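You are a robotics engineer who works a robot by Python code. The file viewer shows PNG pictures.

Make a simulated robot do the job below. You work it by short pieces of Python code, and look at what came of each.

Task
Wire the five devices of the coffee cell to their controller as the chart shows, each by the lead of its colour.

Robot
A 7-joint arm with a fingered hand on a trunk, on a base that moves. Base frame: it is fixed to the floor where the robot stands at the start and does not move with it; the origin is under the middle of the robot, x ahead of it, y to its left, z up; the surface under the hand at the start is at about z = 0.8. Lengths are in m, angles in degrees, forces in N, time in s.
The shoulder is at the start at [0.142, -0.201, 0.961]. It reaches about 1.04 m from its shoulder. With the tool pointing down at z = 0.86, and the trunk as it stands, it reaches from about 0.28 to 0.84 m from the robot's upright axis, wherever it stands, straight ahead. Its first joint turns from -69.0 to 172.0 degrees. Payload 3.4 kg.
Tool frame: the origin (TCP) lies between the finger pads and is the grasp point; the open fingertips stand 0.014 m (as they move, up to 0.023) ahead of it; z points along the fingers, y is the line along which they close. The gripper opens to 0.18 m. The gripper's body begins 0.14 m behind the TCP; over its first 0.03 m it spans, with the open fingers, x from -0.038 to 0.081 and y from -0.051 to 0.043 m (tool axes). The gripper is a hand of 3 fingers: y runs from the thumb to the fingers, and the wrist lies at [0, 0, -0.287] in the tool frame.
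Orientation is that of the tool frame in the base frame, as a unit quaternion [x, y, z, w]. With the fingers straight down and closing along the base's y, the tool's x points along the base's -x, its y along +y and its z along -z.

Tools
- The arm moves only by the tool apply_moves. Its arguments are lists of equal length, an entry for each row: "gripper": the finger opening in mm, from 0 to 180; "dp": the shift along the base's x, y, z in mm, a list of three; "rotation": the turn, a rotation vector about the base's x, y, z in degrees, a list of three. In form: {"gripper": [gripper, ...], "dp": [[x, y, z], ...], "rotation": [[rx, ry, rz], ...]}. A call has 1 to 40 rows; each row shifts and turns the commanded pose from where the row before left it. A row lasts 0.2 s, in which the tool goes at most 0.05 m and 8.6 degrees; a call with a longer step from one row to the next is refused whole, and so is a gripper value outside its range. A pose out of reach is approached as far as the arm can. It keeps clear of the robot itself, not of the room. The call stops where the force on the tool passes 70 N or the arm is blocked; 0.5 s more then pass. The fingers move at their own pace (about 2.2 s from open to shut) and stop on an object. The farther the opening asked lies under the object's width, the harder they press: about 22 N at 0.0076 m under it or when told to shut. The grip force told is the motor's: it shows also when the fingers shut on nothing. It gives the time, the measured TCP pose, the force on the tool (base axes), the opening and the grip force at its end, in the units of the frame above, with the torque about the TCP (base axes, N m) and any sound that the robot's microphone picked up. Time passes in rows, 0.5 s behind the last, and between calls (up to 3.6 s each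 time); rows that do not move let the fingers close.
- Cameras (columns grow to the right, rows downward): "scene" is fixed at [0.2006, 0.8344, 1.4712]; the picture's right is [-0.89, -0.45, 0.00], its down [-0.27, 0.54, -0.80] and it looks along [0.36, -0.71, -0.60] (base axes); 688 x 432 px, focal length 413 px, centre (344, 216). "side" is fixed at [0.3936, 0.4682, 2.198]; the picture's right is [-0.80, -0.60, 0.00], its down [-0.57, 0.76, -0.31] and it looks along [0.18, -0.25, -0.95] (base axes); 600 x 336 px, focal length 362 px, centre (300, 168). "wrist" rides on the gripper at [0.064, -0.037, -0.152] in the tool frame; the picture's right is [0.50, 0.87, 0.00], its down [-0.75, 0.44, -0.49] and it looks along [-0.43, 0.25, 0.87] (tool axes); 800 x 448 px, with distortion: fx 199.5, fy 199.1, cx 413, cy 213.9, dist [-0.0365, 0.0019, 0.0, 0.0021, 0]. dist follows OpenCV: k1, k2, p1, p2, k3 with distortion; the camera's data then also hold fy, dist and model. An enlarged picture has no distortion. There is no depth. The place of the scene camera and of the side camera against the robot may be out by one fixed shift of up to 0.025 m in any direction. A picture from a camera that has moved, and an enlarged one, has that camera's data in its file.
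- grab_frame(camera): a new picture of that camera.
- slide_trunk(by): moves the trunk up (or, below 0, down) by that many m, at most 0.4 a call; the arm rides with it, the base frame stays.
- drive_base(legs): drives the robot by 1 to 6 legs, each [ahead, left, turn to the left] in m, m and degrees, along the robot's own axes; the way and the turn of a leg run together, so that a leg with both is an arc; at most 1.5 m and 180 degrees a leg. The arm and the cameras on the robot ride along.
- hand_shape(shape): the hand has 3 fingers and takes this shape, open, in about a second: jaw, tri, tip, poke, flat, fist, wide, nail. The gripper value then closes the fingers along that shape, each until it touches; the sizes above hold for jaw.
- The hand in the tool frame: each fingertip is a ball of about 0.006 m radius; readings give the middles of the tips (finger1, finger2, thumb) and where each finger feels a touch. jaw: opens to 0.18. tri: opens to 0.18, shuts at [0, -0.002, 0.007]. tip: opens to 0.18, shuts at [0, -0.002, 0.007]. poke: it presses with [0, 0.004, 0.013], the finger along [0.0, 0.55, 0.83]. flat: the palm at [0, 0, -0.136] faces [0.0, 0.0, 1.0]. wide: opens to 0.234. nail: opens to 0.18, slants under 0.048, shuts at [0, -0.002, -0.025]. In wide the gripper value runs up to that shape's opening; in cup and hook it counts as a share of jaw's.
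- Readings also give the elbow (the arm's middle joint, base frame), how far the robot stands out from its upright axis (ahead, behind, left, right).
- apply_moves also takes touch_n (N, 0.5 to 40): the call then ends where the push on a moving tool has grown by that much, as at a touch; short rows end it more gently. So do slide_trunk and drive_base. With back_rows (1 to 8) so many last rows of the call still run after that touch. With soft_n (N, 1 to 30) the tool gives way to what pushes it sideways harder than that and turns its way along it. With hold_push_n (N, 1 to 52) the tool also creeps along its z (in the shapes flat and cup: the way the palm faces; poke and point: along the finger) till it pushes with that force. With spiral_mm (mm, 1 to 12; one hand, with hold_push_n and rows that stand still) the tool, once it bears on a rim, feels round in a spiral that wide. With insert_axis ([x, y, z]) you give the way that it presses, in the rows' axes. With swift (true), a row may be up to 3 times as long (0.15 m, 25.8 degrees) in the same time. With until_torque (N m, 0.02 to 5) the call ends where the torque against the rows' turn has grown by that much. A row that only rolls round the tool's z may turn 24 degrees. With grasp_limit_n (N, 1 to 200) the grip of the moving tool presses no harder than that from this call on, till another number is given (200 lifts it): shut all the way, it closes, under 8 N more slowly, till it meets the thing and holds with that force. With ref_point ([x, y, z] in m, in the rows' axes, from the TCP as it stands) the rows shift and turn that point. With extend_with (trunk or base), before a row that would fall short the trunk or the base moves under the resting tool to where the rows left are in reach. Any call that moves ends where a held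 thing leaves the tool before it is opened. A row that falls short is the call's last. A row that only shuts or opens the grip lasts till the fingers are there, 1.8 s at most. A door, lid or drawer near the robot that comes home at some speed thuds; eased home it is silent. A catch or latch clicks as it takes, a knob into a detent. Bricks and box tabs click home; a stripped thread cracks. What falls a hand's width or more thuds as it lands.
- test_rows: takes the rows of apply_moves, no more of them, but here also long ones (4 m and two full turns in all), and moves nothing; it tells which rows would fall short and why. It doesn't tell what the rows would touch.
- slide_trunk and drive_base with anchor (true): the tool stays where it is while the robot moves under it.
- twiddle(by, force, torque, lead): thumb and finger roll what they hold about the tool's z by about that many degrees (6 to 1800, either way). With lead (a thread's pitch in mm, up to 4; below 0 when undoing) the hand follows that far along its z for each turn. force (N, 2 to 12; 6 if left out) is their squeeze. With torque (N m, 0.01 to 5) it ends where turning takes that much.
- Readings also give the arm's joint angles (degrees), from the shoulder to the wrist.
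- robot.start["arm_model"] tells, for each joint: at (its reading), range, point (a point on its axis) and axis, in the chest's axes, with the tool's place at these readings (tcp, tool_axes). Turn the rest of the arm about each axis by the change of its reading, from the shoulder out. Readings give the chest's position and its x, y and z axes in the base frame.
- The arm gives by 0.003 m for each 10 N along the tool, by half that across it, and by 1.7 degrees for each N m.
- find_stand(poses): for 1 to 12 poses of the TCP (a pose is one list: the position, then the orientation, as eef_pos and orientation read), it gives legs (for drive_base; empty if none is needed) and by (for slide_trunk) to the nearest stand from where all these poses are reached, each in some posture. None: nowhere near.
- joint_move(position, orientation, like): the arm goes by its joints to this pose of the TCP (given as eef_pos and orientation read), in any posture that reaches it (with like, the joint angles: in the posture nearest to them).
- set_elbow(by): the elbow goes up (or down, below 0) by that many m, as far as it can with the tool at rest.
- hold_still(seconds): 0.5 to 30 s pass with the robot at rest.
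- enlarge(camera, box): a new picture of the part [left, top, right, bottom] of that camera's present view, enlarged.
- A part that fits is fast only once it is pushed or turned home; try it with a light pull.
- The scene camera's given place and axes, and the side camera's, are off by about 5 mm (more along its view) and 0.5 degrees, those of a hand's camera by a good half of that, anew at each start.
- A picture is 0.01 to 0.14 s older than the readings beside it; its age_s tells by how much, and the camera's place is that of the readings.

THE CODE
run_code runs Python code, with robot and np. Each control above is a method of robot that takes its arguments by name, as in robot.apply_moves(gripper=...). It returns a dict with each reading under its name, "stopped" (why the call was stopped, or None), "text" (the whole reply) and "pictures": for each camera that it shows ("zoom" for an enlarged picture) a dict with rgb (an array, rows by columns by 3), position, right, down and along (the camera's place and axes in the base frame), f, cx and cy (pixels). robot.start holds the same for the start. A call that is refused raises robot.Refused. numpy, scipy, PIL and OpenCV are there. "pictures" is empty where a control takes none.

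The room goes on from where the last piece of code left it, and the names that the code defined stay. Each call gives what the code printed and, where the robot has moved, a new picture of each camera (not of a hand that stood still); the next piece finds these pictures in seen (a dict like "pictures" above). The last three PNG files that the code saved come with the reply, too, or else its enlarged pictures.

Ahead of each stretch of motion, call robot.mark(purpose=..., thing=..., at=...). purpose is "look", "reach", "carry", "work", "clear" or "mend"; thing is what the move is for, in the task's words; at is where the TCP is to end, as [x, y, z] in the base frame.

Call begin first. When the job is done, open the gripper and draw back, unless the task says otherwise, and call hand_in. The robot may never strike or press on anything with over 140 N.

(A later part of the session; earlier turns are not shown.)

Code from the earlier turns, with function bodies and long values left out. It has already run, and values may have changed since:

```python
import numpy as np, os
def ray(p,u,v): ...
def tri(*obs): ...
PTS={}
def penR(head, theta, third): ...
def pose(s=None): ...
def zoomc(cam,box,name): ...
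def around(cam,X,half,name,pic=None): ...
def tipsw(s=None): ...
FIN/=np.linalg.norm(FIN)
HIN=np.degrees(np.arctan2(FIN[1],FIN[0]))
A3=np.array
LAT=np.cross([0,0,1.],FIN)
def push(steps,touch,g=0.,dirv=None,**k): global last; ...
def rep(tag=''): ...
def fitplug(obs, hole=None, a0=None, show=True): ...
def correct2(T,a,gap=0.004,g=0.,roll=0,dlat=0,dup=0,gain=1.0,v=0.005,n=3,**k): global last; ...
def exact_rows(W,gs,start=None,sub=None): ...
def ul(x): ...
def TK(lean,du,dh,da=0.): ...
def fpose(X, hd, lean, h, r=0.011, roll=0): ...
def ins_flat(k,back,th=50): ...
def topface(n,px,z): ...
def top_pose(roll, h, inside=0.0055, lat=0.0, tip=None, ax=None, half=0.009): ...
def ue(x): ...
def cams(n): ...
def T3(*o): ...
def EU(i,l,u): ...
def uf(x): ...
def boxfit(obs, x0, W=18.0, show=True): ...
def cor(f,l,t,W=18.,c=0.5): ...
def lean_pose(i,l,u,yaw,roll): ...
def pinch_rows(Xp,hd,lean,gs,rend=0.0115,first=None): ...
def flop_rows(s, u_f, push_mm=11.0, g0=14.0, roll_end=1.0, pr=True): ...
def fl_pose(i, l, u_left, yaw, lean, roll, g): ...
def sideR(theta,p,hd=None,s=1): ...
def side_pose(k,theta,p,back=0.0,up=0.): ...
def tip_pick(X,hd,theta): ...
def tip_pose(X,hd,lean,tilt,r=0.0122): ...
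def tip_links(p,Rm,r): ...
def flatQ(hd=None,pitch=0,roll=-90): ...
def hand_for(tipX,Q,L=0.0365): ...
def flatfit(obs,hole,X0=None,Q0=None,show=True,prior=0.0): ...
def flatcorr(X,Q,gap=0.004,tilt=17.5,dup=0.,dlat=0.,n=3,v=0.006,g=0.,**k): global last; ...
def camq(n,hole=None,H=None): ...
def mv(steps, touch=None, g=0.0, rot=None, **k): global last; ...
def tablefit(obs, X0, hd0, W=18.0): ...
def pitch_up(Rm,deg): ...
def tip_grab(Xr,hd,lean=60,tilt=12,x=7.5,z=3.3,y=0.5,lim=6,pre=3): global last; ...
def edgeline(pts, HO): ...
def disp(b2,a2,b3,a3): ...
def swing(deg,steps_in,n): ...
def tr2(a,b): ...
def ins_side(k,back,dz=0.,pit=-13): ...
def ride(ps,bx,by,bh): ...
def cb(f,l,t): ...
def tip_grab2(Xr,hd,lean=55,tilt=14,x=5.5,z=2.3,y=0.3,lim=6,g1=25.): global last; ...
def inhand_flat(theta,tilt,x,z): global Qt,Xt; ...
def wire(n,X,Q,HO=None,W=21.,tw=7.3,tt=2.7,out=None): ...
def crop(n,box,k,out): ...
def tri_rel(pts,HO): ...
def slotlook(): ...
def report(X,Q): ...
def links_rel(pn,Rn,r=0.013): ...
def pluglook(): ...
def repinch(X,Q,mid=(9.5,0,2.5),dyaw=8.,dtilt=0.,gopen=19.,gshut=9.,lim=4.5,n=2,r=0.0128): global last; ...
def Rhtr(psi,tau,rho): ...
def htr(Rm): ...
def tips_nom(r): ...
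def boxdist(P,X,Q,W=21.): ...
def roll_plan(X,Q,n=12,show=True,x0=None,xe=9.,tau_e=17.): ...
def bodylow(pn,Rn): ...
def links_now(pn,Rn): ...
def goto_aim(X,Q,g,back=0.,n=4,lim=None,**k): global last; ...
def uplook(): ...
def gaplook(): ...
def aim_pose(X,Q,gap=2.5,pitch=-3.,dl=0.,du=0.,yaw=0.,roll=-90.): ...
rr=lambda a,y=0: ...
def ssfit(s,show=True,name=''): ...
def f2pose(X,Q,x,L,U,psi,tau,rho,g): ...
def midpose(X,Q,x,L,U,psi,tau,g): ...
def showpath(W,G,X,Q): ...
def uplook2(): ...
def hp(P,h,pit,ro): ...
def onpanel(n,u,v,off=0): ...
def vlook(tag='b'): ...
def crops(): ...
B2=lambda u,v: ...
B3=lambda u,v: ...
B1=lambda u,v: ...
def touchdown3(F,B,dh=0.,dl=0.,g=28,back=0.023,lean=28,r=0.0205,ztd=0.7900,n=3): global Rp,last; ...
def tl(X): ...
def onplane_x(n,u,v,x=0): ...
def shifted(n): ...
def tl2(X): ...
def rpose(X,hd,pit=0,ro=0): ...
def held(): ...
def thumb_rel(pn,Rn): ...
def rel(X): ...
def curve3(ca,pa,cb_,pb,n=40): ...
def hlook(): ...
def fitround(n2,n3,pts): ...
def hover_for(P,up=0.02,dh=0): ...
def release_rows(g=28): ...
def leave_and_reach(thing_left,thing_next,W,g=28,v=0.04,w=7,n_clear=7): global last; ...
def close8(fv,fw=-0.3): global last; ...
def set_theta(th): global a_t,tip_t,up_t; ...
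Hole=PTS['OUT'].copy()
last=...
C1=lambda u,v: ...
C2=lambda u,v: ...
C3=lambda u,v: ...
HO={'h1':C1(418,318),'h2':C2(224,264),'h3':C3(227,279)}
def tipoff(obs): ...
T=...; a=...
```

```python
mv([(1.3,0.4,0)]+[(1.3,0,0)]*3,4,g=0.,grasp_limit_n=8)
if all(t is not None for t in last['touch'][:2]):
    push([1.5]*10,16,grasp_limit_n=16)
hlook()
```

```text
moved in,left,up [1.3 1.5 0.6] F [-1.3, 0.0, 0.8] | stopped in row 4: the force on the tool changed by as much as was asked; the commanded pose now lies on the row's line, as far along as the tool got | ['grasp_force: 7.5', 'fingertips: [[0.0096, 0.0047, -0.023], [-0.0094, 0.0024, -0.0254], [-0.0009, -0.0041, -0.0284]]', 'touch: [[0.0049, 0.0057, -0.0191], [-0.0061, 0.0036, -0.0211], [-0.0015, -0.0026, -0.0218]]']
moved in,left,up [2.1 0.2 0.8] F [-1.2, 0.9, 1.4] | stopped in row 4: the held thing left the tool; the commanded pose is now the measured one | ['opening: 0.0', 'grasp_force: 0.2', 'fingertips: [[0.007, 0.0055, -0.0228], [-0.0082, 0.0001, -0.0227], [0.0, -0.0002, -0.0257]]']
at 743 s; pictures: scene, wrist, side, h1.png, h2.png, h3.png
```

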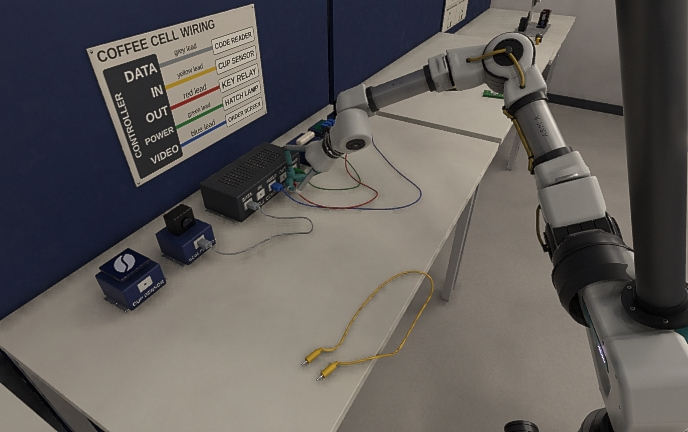

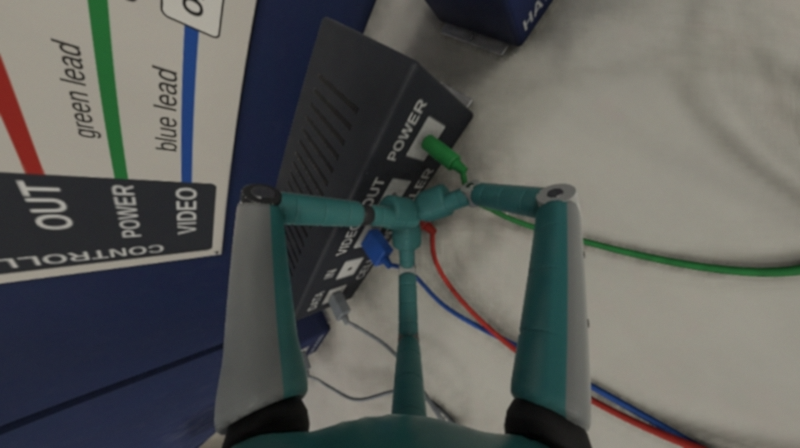

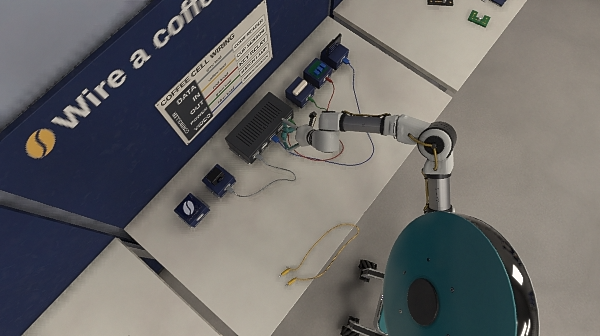

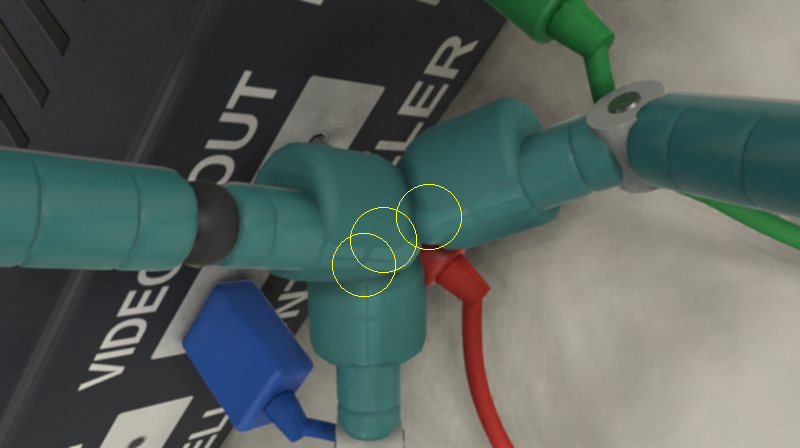

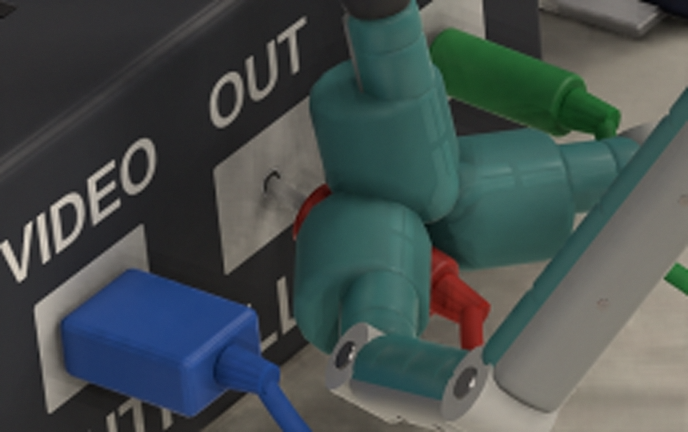

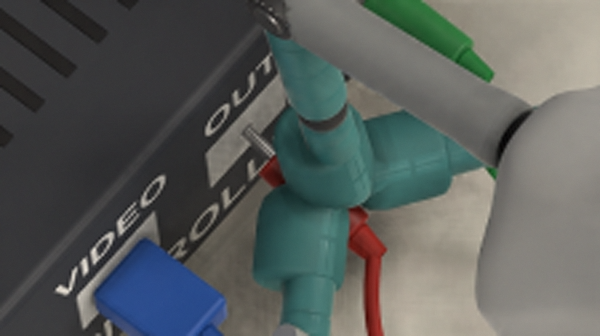

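```python
crop('h1',(270,90,410,190),6,'c1'); crop('h2',(240,145,360,245),7,'c2'); crop('h3',(215,90,325,200),7,'c3')
HO={'h1':(320,143),'h2':(272,182.7),'h3':(247.4,130)}
T,a,tip_t,a_t=fitplug([('h1',478,296,50.5),('h1',441,268,41),('h2',297,207,None),('h2',277,187,None),('h2',481,314,50.5),('h2',441,283,41),('h3',274,163,14),('h3',252,136,None),('h3',379,252,50.5),('h3',353,229,41)],HO,a0=FIN)
for t in tipsw():
    v=t-T; s=-v@a; w=v+a*s; print('s',round(s*1000,1),'radial',round(np.linalg.norm(w)*1000,1),(A3([w@FIN,w@LAT,w[2]])*1000).round(1))
print(last['text'])
```

```text
tool tip [ -4.4 -19.6   7.3] axis [ 0.038 -0.84   0.541] theta 32.7 rms 0.46
in,left,up [3.5 1.1 1. ] yaw -1.2 pitch 13.4
s 36.9 radial 17.4 [ -2.9 -12.9  11.3]
s 32.9 radial 14.8 [-3.3  2.5 14.2]
s 33.9 radial 18.2 [-4.1 -5.8 16.7]
clock: 743.0
eef_pos: [0.7825, 0.0311, 0.8306]
orientation: [-0.643, 0.658, -0.28, 0.274]
ft_force: [-1.2, 0.9, 1.4]
moment: [-0.01, 0.02, -0.03]
opening: 0.0
grasp_force: 0.2
shape: nail
fingertips: [[0.007, 0.0055, -0.0228], [-0.0082, 0.0001, -0.0227], [0.0, -0.0002, -0.0257]]
joint angles: [-1.4, 134.1, 2.2, 90.0, -82.5, 26.3, 47.4]
elbow: [0.2787, -0.0958, 1.191]
joints allow a turn about the tool's z of: [150.0, -220.0]
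trunk travel left (down, up): [-0.078, 0.464]
robot x, y, heading: [-0.1347, 0.2748, 18.0]
stands out: [0.808, 0.285, 0.267, 0.569]
chest position: [-0.014, 0.3053, 0.9714]
chest axes: [[0.8681, 0.2803, -0.4096], [-0.3052, 0.9523, 0.005], [0.3915, 0.1207, 0.9122]]
stopped in row 4: the held thing left the tool; the commanded pose is now the measured one
at 743 s; pictures: c1.png, c2.png, c3.png
```

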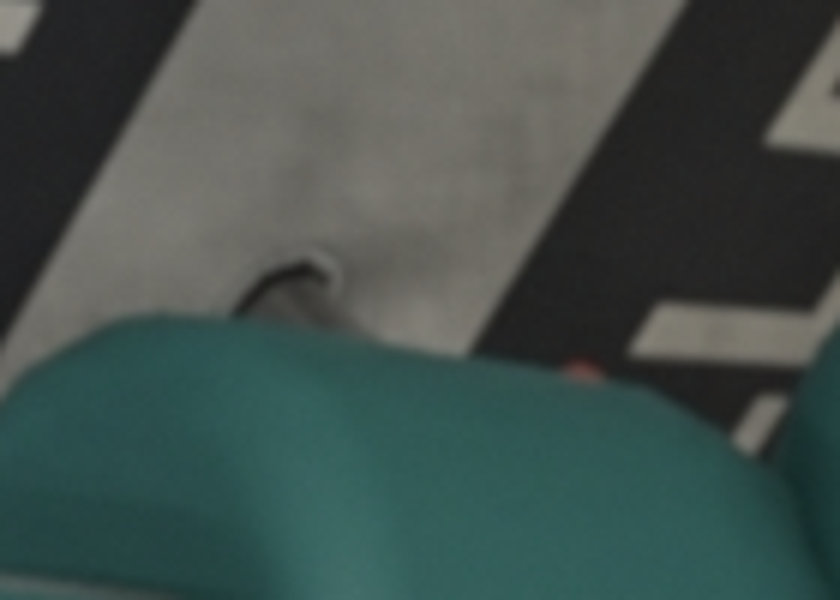

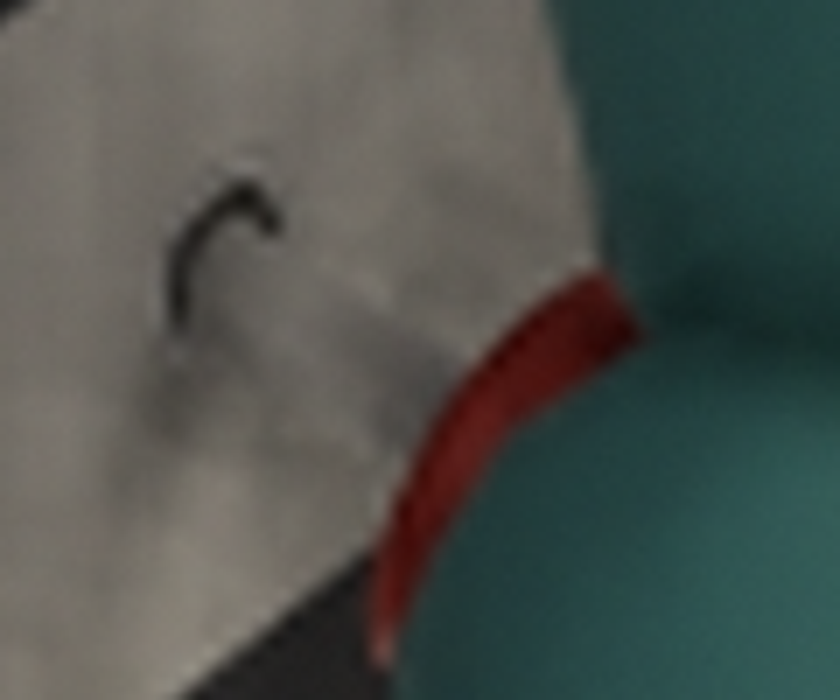

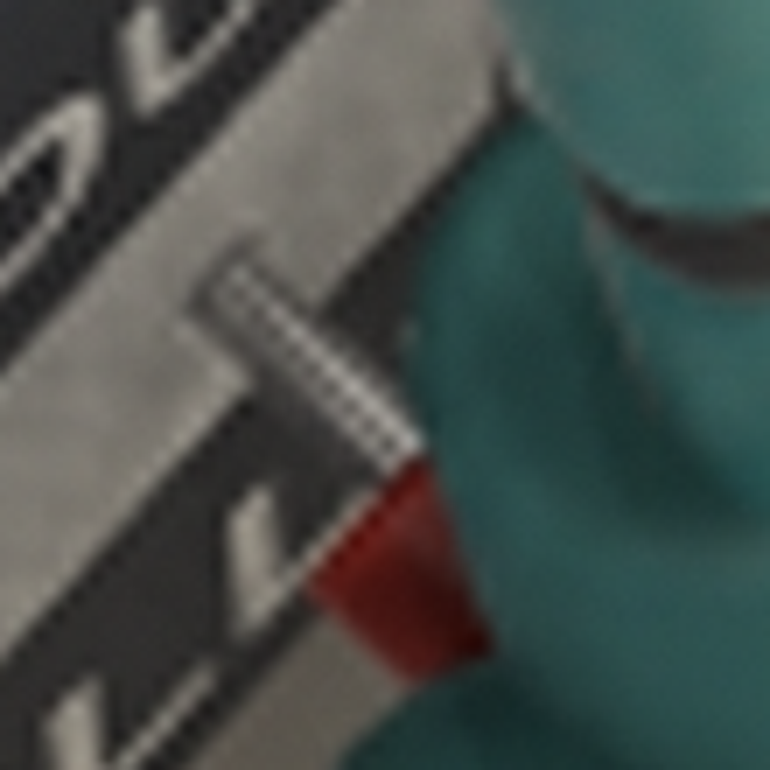

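```python
def bias(n='h1'):
    sh=camq(n,HO)['position']-cams(n)['position']; d=ray(cams(n),*HO[n][:2])[1]
    print('pin shift',(A3([sh@FIN,sh@LAT,sh[2]])*1000).round(1),'ray',A3([d@FIN,d@LAT,d[2]]).round(2)); return sh,d
sh,d=bias()
p,Rm=pose()
# along-ray part from the plate's size in the hand camera is weak; use the thumb's joint seen from the two fixed cameras
Jt,e=tri((camq('h2',HO),378,3),(camq('h3',HO),323,116)); Jr=p+Rm@A3([0,-0.038+0.0068,-0.0478+0.002]); b=Jt-Jr; print('thumb joint',(A3([b@FIN,b@LAT,b[2]])*1000).round(1),e)
for t in tipsw(): 
    v=t+sh-T; s=-v@a; w=v+a*s; print('s',round(s*1000,1),(A3([w@FIN,w@LAT,w[2]])*1000).round(1))
print(htr(Rm))
```

```text
pin shift [0.8 1.1 1.3] ray [ 0.56  0.41 -0.72]
thumb joint [ 0.1  2.8 -2.1] [0.1, 0.1]
s 35.8 [ -3.2 -11.7  12.3]
s 31.8 [-3.5  3.6 15.2]
s 32.8 [-4.3 -4.6 17.8]
[-1.2811 43.8692  0.0401]
at 743 s; pictures: none, as the robot has not moved
```

```python
bz=(FIN*1.5+LAT*2.6+A3([0,0,-0.5]))/1000
upn=np.cross(a,LAT); upn/=np.linalg.norm(upn)
Rg=penR(HIN-0.5,62,'thumb'); Xg=T-a*0.0373+upn*0.001-bz; pg=Xg-Rg@A3([0,0.0065,-0.0253])
robot.mark(purpose="mend",thing="red plug hanging in OUT: grip it anew",at=[float(x) for x in pg])
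p,Rm=pose(); d=(pg-p)*1000; print(A3([d@FIN,d@LAT,d[2]]).round(1))
def ballpose(X,lean): Rr=penR(HIN-0.5,lean,'thumb'); return (X-Rr@A3([0,0.0065,-0.0253]),Rr)
X0=p+Rm@A3([0,0.0065,-0.0253]); print(((X0-Xg)*1000).round(1))
W=[ballpose(X0-FIN*0.002+A3([0,0,0.003])+LAT*0.001,47),ballpose(Xg-FIN*0.002+A3([0,0,0.013]),53),ballpose(Xg-FIN*0.0008+A3([0,0,0.006]),59),ballpose(Xg+A3([0,0,0.002]),62),ballpose(Xg,62)]
rw=exact_rows(W,[12.,23.,23.,23.,23.],sub=[1,2,1,1,1]); print(robot.test_rows(**rw)['text'])
last=robot.apply_moves(**rw,grasp_limit_n=5); rep('around'); print(last['joint angles'])
hlook()
```

```text
[ 6.1  2.7 -4.2]
[-3.6 -3.2 10.9]
every row is in reach
fingertips at the last pose, as now bent (base frame): [[0.765, 0.027, 0.832], [0.769, 0.042, 0.835], [0.765, 0.034, 0.837]]
around None [0.7887, 0.0332, 0.8266] [-1.0, -0.1, 3.6] ['clock: 745.4', 'opening: 0.0234', 'grasp_force: 0.1', 'fingertips: [[0.016, 0.009, -0.0244], [-0.0151, 0.008, -0.025], [0.0001, -0.0176, -0.0247]]']
[-3.3, 126.4, 12.5, 103.3, -136.3, 36.5, 93.3]
at 745 s; pictures: scene, wrist, side, h1.png, h2.png, h3.png
```

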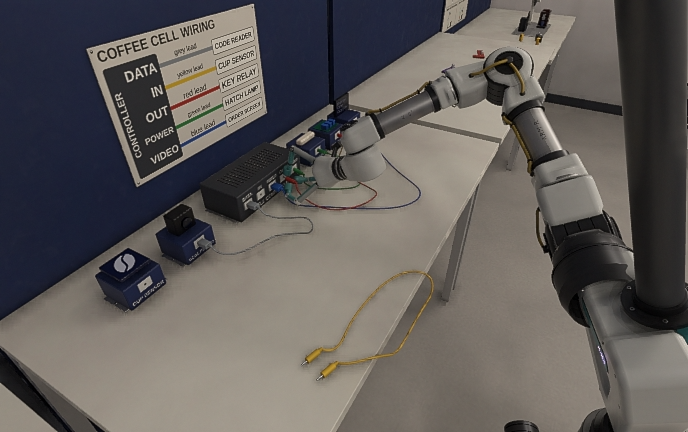

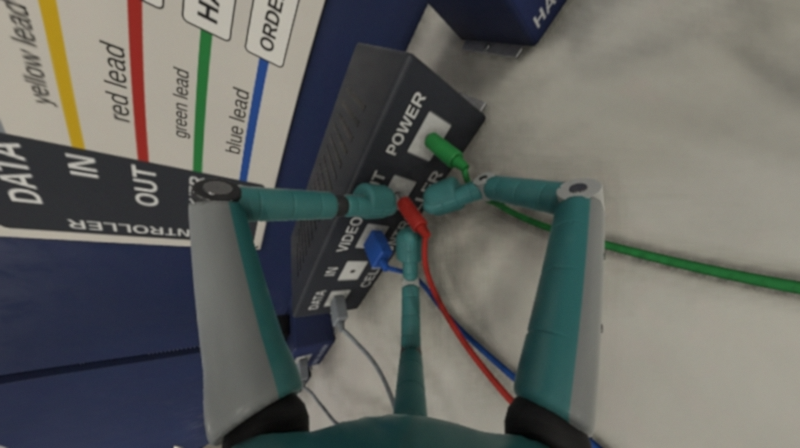

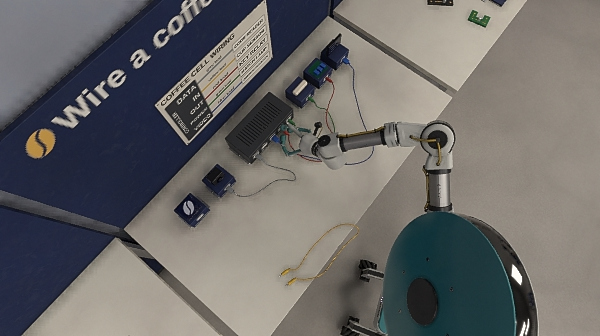

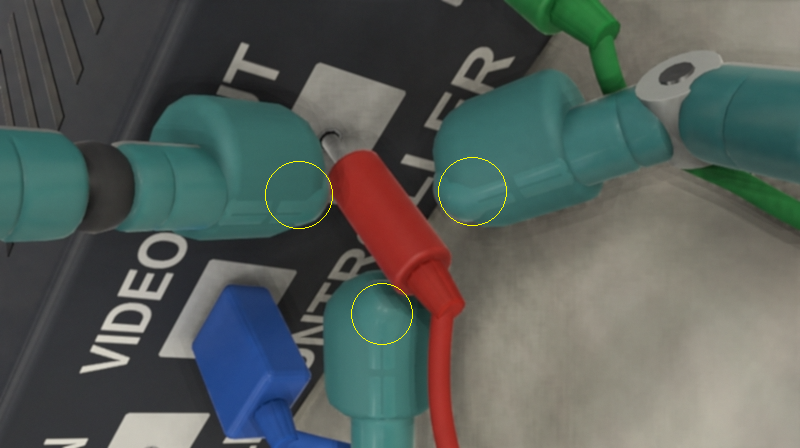

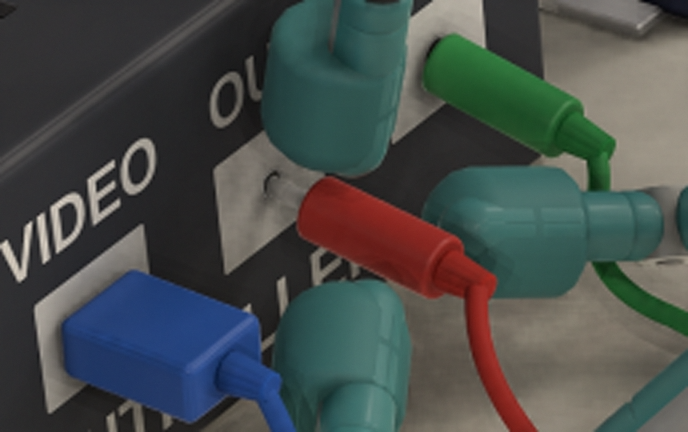

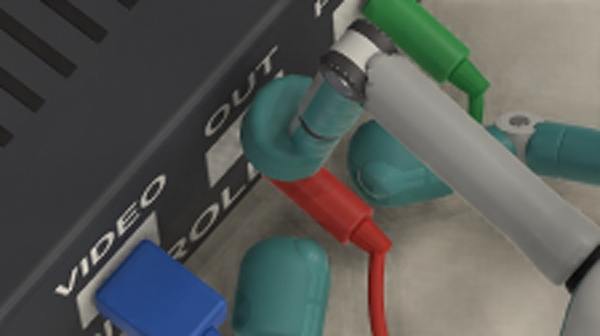

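```python
HO={'h1':(331,141),'h2':(272,182.7),'h3':(247.4,130)}
T,a,tip_t,a_t=fitplug([('h1',453,311,50.5),('h1',425,277,41),('h1',340,155,None),('h2',297,197,None),('h2',489,285,50.5),('h2',446,264,41),('h3',385,248,50.5),('h3',360,227,41),('h3',300,180,None)],HO,a0=FIN)
sh,d=bias()
def relp(X): v=X-T; s=-v@a; w=v+a*s; return round(s*1000,1),round(w@LAT*1000,1),round(w@np.cross(a,LAT)*1000,1)
B1_,e=tri((camq('h2',HO),446,216),(camq('h3',HO),374,178),(camq('h1',HO),466,193)); print('f1 ball',relp(B1_),e)
B2_,e=tri((camq('h2',HO),372,300),(camq('h3',HO),298,254),(camq('h1',HO),381,305)); print('f2 ball',relp(B2_),e)
for t_ in (0,2,4): print(t_,[relp(t+sh+d*t_/1000) for t in tipsw()])
```

```text
tool tip [ -2.  -16.    4.6] axis [ 0.012 -0.56   0.829] theta 55.9 rms 0.37
in,left,up [ 2.5  0.6 -0.1] yaw -1.1 pitch 6.0
pin shift [0.2 1.8 1.6] ray [ 0.74  0.38 -0.55]
f1 ball (np.float64(33.5), np.float64(-14.0), np.float64(-3.2)) [3.1, 0.9, 2.3]
f2 ball (np.float64(34.6), np.float64(14.4), np.float64(-2.6)) [1.0, 1.4, 0.9]
0 [(np.float64(37.5), np.float64(-16.6), np.float64(-2.9)), (np.float64(37.8), np.float64(14.5), np.float64(-1.8)), (np.float64(23.0), np.float64(-0.4), np.float64(19.3))]
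2 [(np.float64(36.1), np.float64(-15.8), np.float64(-4.1)), (np.float64(36.4), np.float64(15.3), np.float64(-3.1)), (np.float64(21.6), np.float64(0.4), np.float64(18.0))]
4 [(np.float64(34.8), np.float64(-15.0), np.float64(-5.4)), (np.float64(35.1), np.float64(16.1), np.float64(-4.3)), (np.float64(20.3), np.float64(1.1), np.float64(16.8))]
at 745 s; pictures: none, as the robot has not moved
```

```python
mv([(-1.9,0,1.1),(-1.6,0,0.9),(0,0,0),(0,0,0),(0,0,0),(0,0,0)],None,g=[23.,19.,14.,0.,0.,0.],grasp_limit_n=6)
hlook()
```

```text
moved in,left,up [-3.5  0.3  2.1] F [-0.5, 0.1, 1.0] | None | ['mean force: [-0.67, -0.39, 0.44]', 'grasp_force: 5.9', 'fingertips: [[0.0109, 0.0047, -0.026], [-0.0098, 0.0045, -0.0257], [0.0, -0.0105, -0.0275]]', 'touch: [[0.006, 0.0041, -0.0273], [-0.0056, 0.005, -0.0257], [0.001, -0.0069, -0.0223]]']
at 747 s; pictures: scene, wrist, side, h1.png, h2.png, h3.png
```

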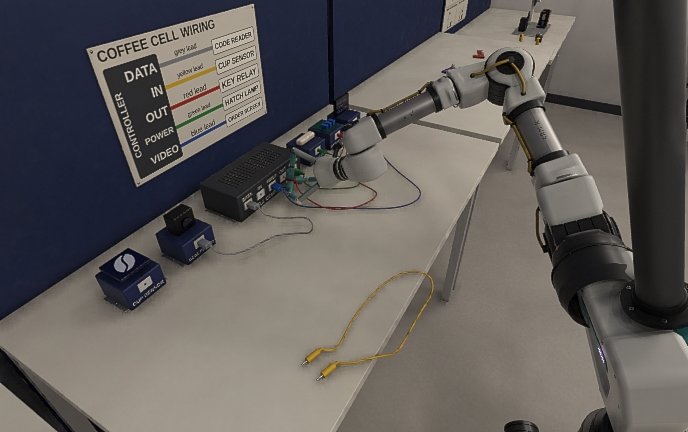

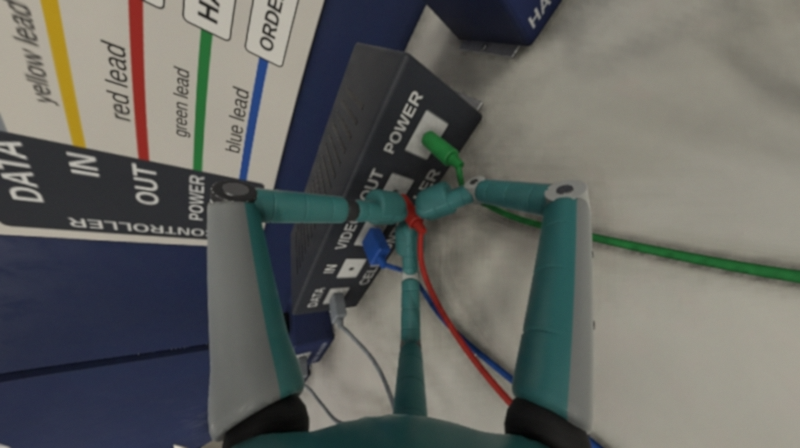

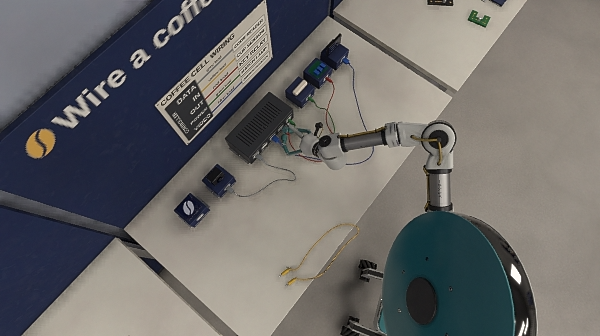

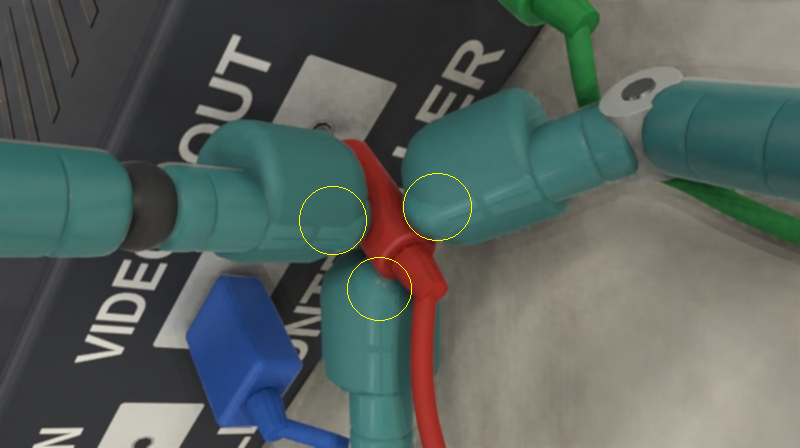

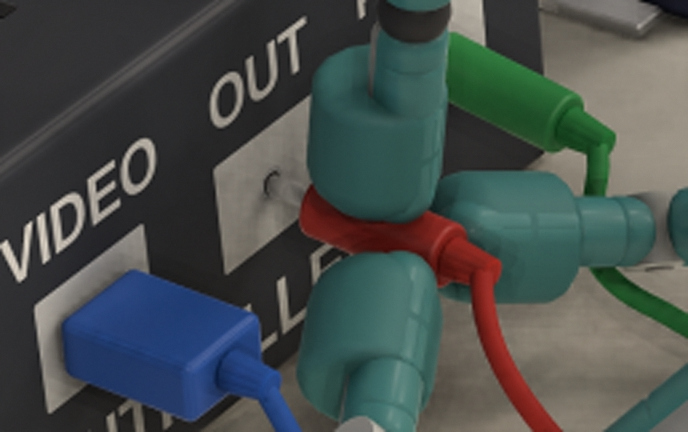

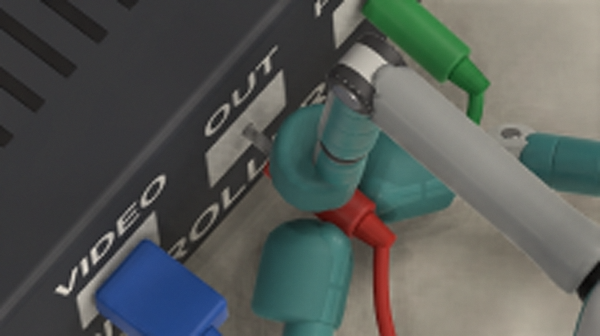

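```python
robot.mark(purpose="work",thing="press the red plug into OUT",at=[float(x) for x in pose()[0]+FIN*0.012+A3([0,0,0.002])])
mv([(1.0,0,0.8),(1.0,0,0.8)]+[(1.2,0,0)]*4,4.5,g=0.,grasp_limit_n=8)
hlook()
```

```text
moved in,left,up [ 1.4 -0.6  1. ] F [-1.1, 0.1, -0.5] | stopped in row 6: the force on the tool changed by as much as was asked; the commanded pose now lies on the row's line, as far along as the tool got | ['grasp_force: 7.8', 'fingertips: [[0.0101, 0.0052, -0.0264], [-0.0098, 0.0045, -0.0257], [0.0002, -0.0084, -0.0275]]', 'touch: [[0.0064, 0.0039, -0.0264], [-0.0052, 0.0048, -0.0258], [0.0005, -0.0049, -0.0234]]']
at 749 s; pictures: scene, wrist, side, h1.png, h2.png, h3.png
```

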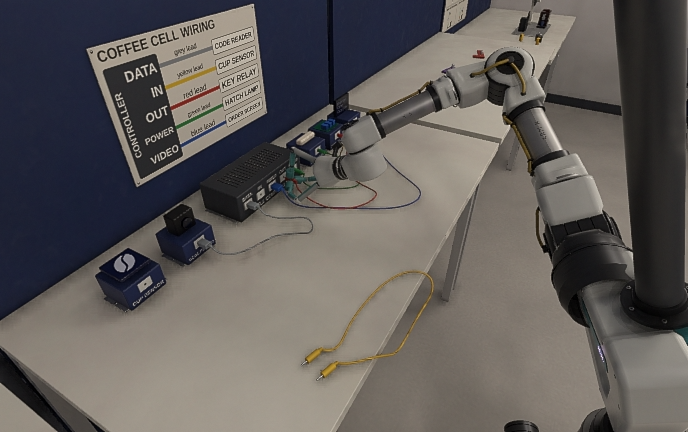

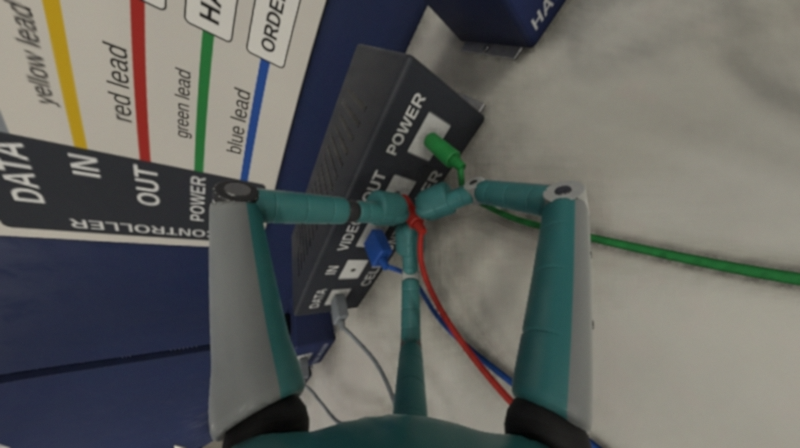

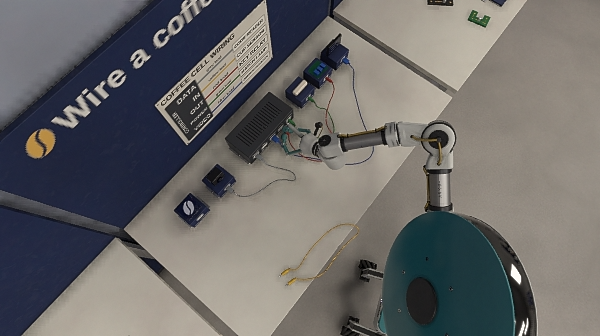

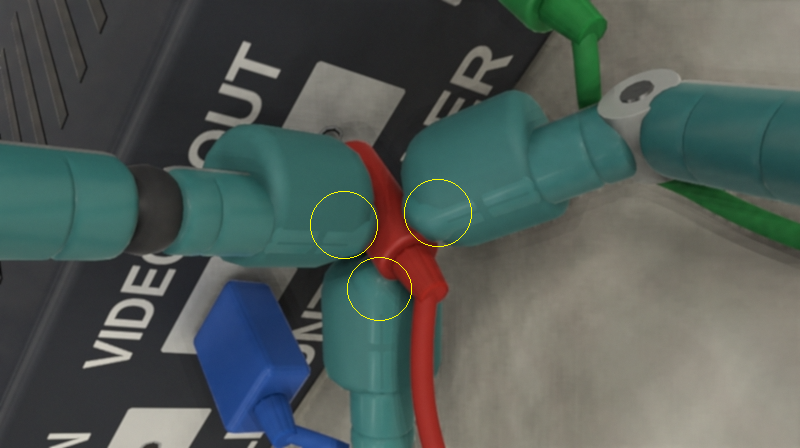

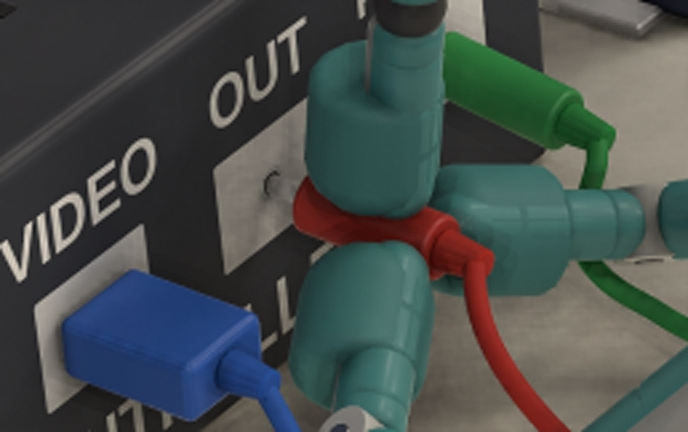

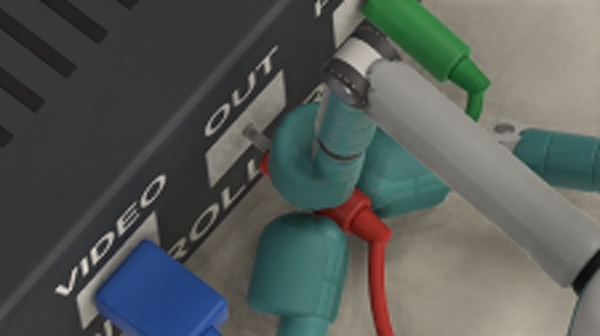

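```python
push([1.6]*9+[1.0],16,grasp_limit_n=13)
hlook()
```

```text
moved in,left,up [ 7.7  0.6 -0.2] F [-6.3, -0.7, 4.0] | stopped in row 10: the force on the tool changed by as much as was asked; the commanded pose now lies on the row's line, as far along as the tool got | ['opening: 0.0111', 'grasp_force: 12.6', 'fingertips: [[0.0102, 0.0066, -0.0268], [-0.0093, 0.0049, -0.0258], [-0.0005, -0.0063, -0.0291]]', 'touch: [[0.0058, 0.0052, -0.0261], [-0.0052, 0.0046, -0.0248], [0.0016, -0.0058, -0.0229]]']
at 752 s; pictures: scene, wrist, side, h1.png, h2.png, h3.png
```

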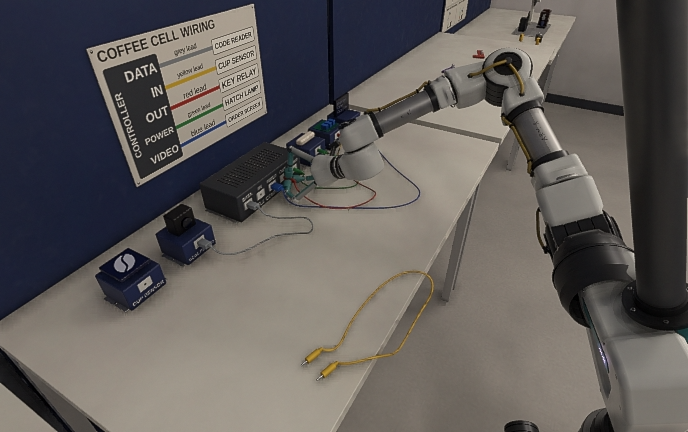

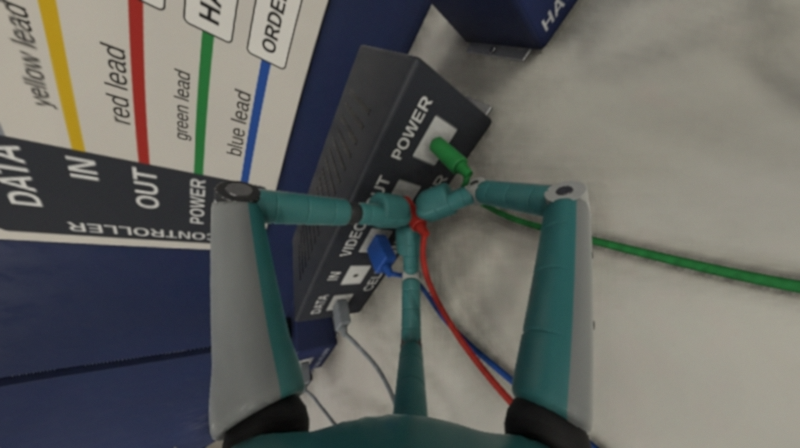

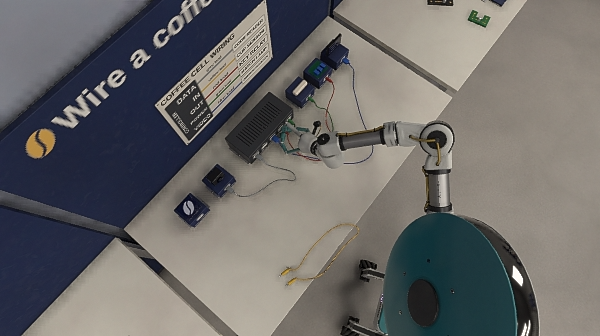

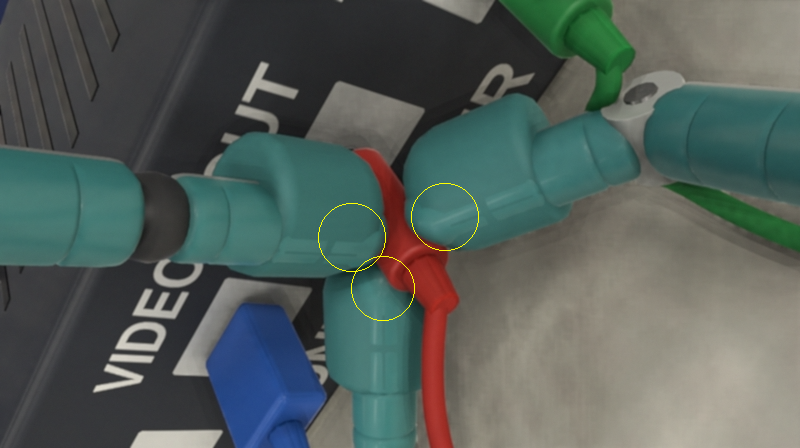

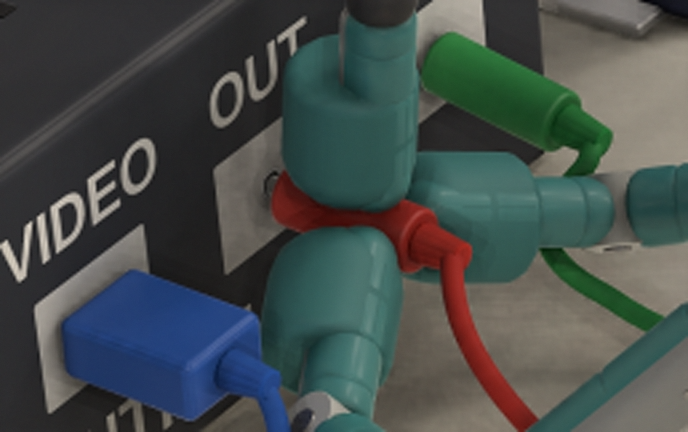

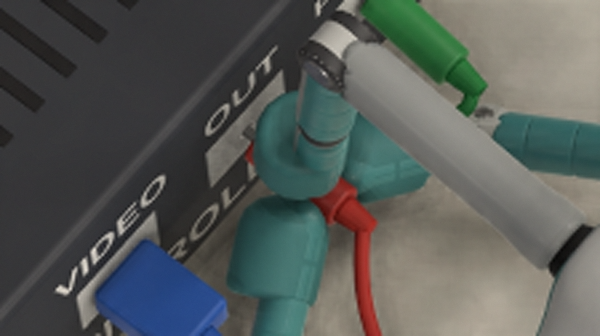

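```python
HO={'h2':(272,182.7),'h3':(247.4,130)}
T,a,tip_t,a_t=fitplug([('h2',464,256,50.5),('h2',421,237,41),('h3',371,225,50.5),('h3',344,203,41),('h2',272,182.7,None),('h3',247.4,130,None)],HO,a0=FIN)
for k,uv in (('green cone',((606,143),(484,92))),):
    X_,e=tri((camq('h2',HO),*uv[0]),(camq('h3',HO),*uv[1])); d_=X_-PTS['POWER']; print(k,(A3([d_@FIN,d_@LAT,d_[2]])*1000).round(1),e)
print(last['text'])
around('scene',Hole-FIN*0.05-A3([0,0,0.015]),38,'k2'); zoomc('wrist',[330,110,620,300],'k1')
```

```text
tool tip [ -1.2 -14.6   6.9] axis [-0.021 -0.516  0.856] theta 58.9 rms 0.13
in,left,up [9.4 0.  0.5] yaw 0.7 pitch 3.2
green cone [-37.5   1.5  -6.3] [0.2, 0.2]
clock: 751.7
eef_pos: [0.7943, 0.0332, 0.8295]
orientation: [-0.591, 0.62, -0.375, 0.355]
ft_force: [-6.3, -0.7, 4.0]
moment: [-0.05, -0.04, -0.03]
opening: 0.0111
grasp_force: 12.6
shape: nail
fingertips: [[0.0102, 0.0066, -0.0268], [-0.0093, 0.0049, -0.0258], [-0.0005, -0.0063, -0.0291]]
touch: [[0.0058, 0.0052, -0.0261], [-0.0052, 0.0046, -0.0248], [0.0016, -0.0058, -0.0229]]
joint angles: [-4.1, 126.2, 13.3, 101.9, -135.4, 36.0, 91.9]
elbow: [0.2829, -0.1278, 1.1531]
joints allow a turn about the tool's z of: [110.0, -300.0]
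trunk travel left (down, up): [-0.078, 0.465]
robot x, y, heading: [-0.1347, 0.2747, 18.0]
stands out: [0.801, 0.285, 0.267, 0.594]
chest position: [-0.0139, 0.3038, 0.9702]
chest axes: [[0.8678, 0.2802, -0.4104], [-0.3054, 0.9522, 0.0044], [0.392, 0.1215, 0.9119]]
stopped in row 10: the force on the tool changed by as much as was asked; the commanded pose now lies on the row's line, as far along as the tool got
at 752 s; pictures: k2.png, k1.png
```

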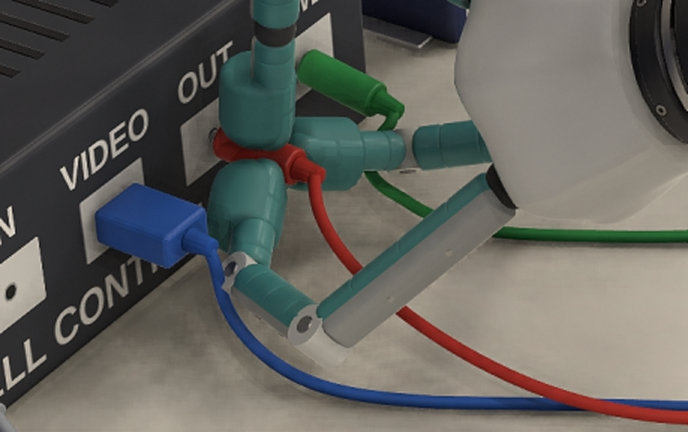

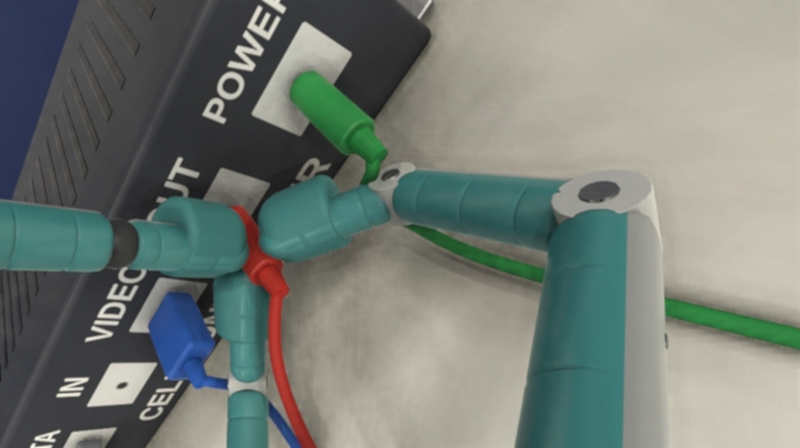

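```python
mv([(0,0,1.2),(0,0,1.1),(0,0,0),(0,0,0)],None,g=0.)
mv([(1.5,0,0)]*6,13,g=0.,grasp_limit_n=14)
hlook()
```

```text
moved in,left,up [-0.7 -0.5  1.7] F [-4.7, 1.3, 0.0] | None | ['mean force: [-4.85, 0.42, 0.03]', 'grasp_force: 13.0', 'fingertips: [[0.0102, 0.0066, -0.0268], [-0.0093, 0.0049, -0.0258], [-0.0005, -0.0063, -0.0291]]', 'touch: [[0.0061, 0.0055, -0.0265], [-0.0058, 0.0047, -0.0248], [0.0007, -0.0043, -0.0228]]']
moved in,left,up [ 2.5  1.3 -0.9] F [-4.1, 0.5, 0.8] | stopped in row 6: the force on the tool changed by as much as was asked; the commanded pose now lies on the row's line, as far along as the tool got | ['grasp_force: 14.1', 'fingertips: [[0.0102, 0.0066, -0.0268], [-0.0093, 0.0049, -0.0258], [-0.0005, -0.0063, -0.0291]]', 'touch: [[0.0066, 0.005, -0.0264], [-0.005, 0.0046, -0.0241], [0.0011, -0.0041, -0.0235]]']
at 754 s; pictures: scene, wrist, side, h1.png, h2.png, h3.png
```

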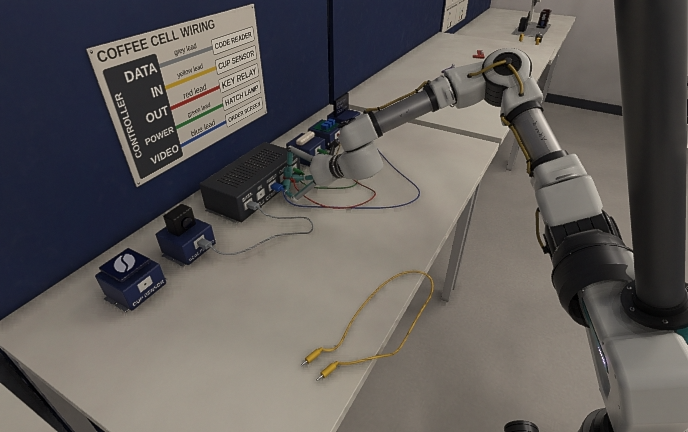

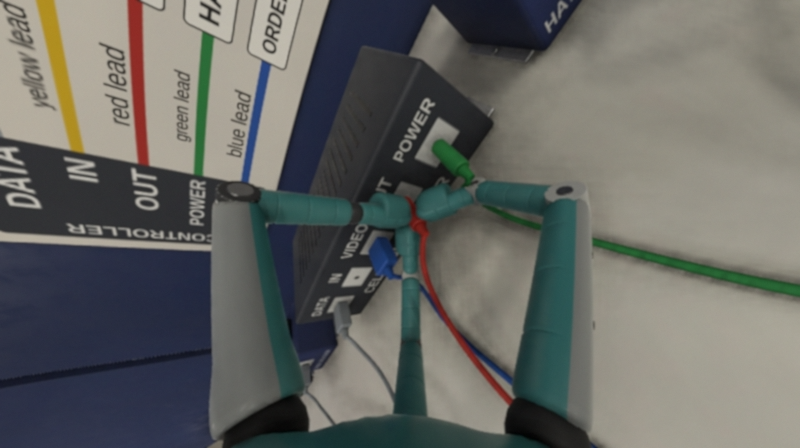

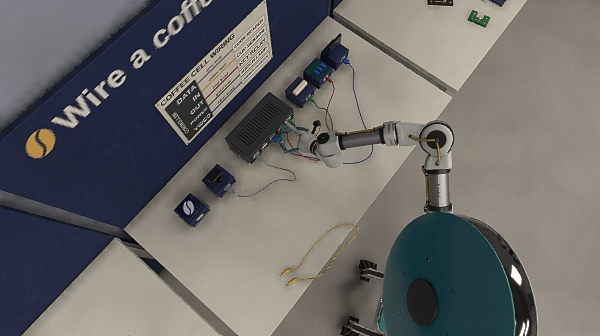

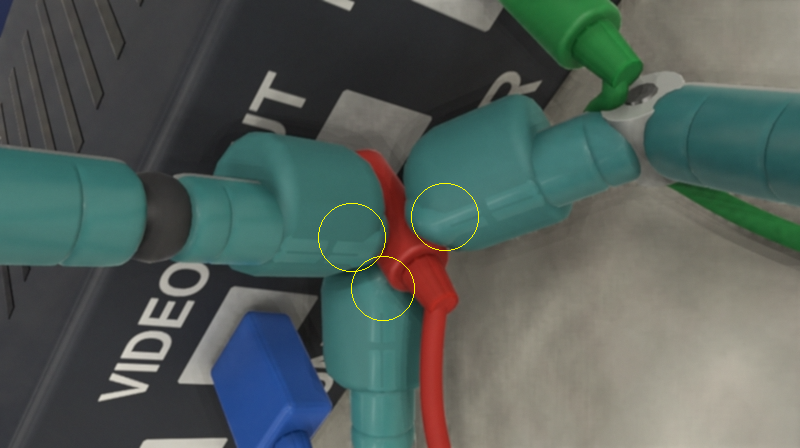

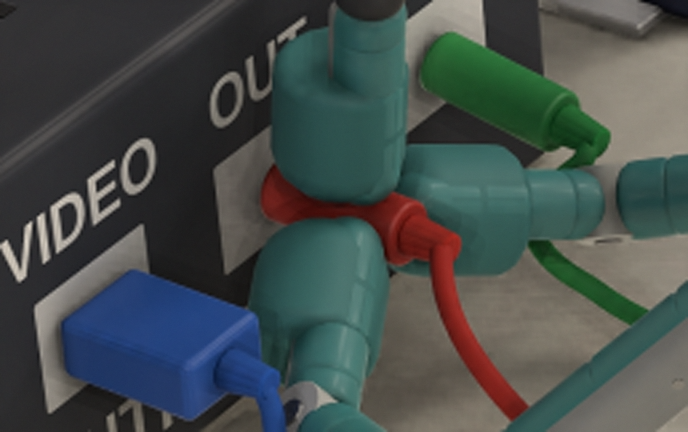

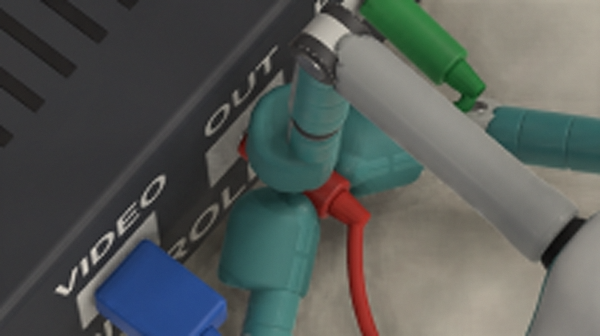

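```python
T,a,tip_t,a_t=fitplug([('h2',453,245,50.5),('h2',409,228,41),('h3',364,218,50.5),('h3',336,197,41),('h2',272,182.7,None),('h3',247.4,130,None)],HO,a0=FIN)
crop('h2',(210,120,370,280),5,'c2'); crop('h3',(195,80,335,220),5,'c3'); crop('h1',(300,70,460,230),5,'c1')
thumb_rel(*pose())
```

```text
tool tip [ -0.5 -13.8   7.7] axis [-0.018 -0.485  0.874] theta 60.9 rms 0.09
in,left,up [11.7  0.1  0.2] yaw 0.5 pitch 1.0
  padc [-15.  -0.  55.]
  padrear [-20.  -0.  68.]
  joint [-26.   0.  86.]
  knuckle [-33.   0. 138.]
  f1joint [-42. -42.  25.]
  f2joint [-43.  42.  23.]
at 754 s; pictures: c2.png, c3.png, c1.png
```

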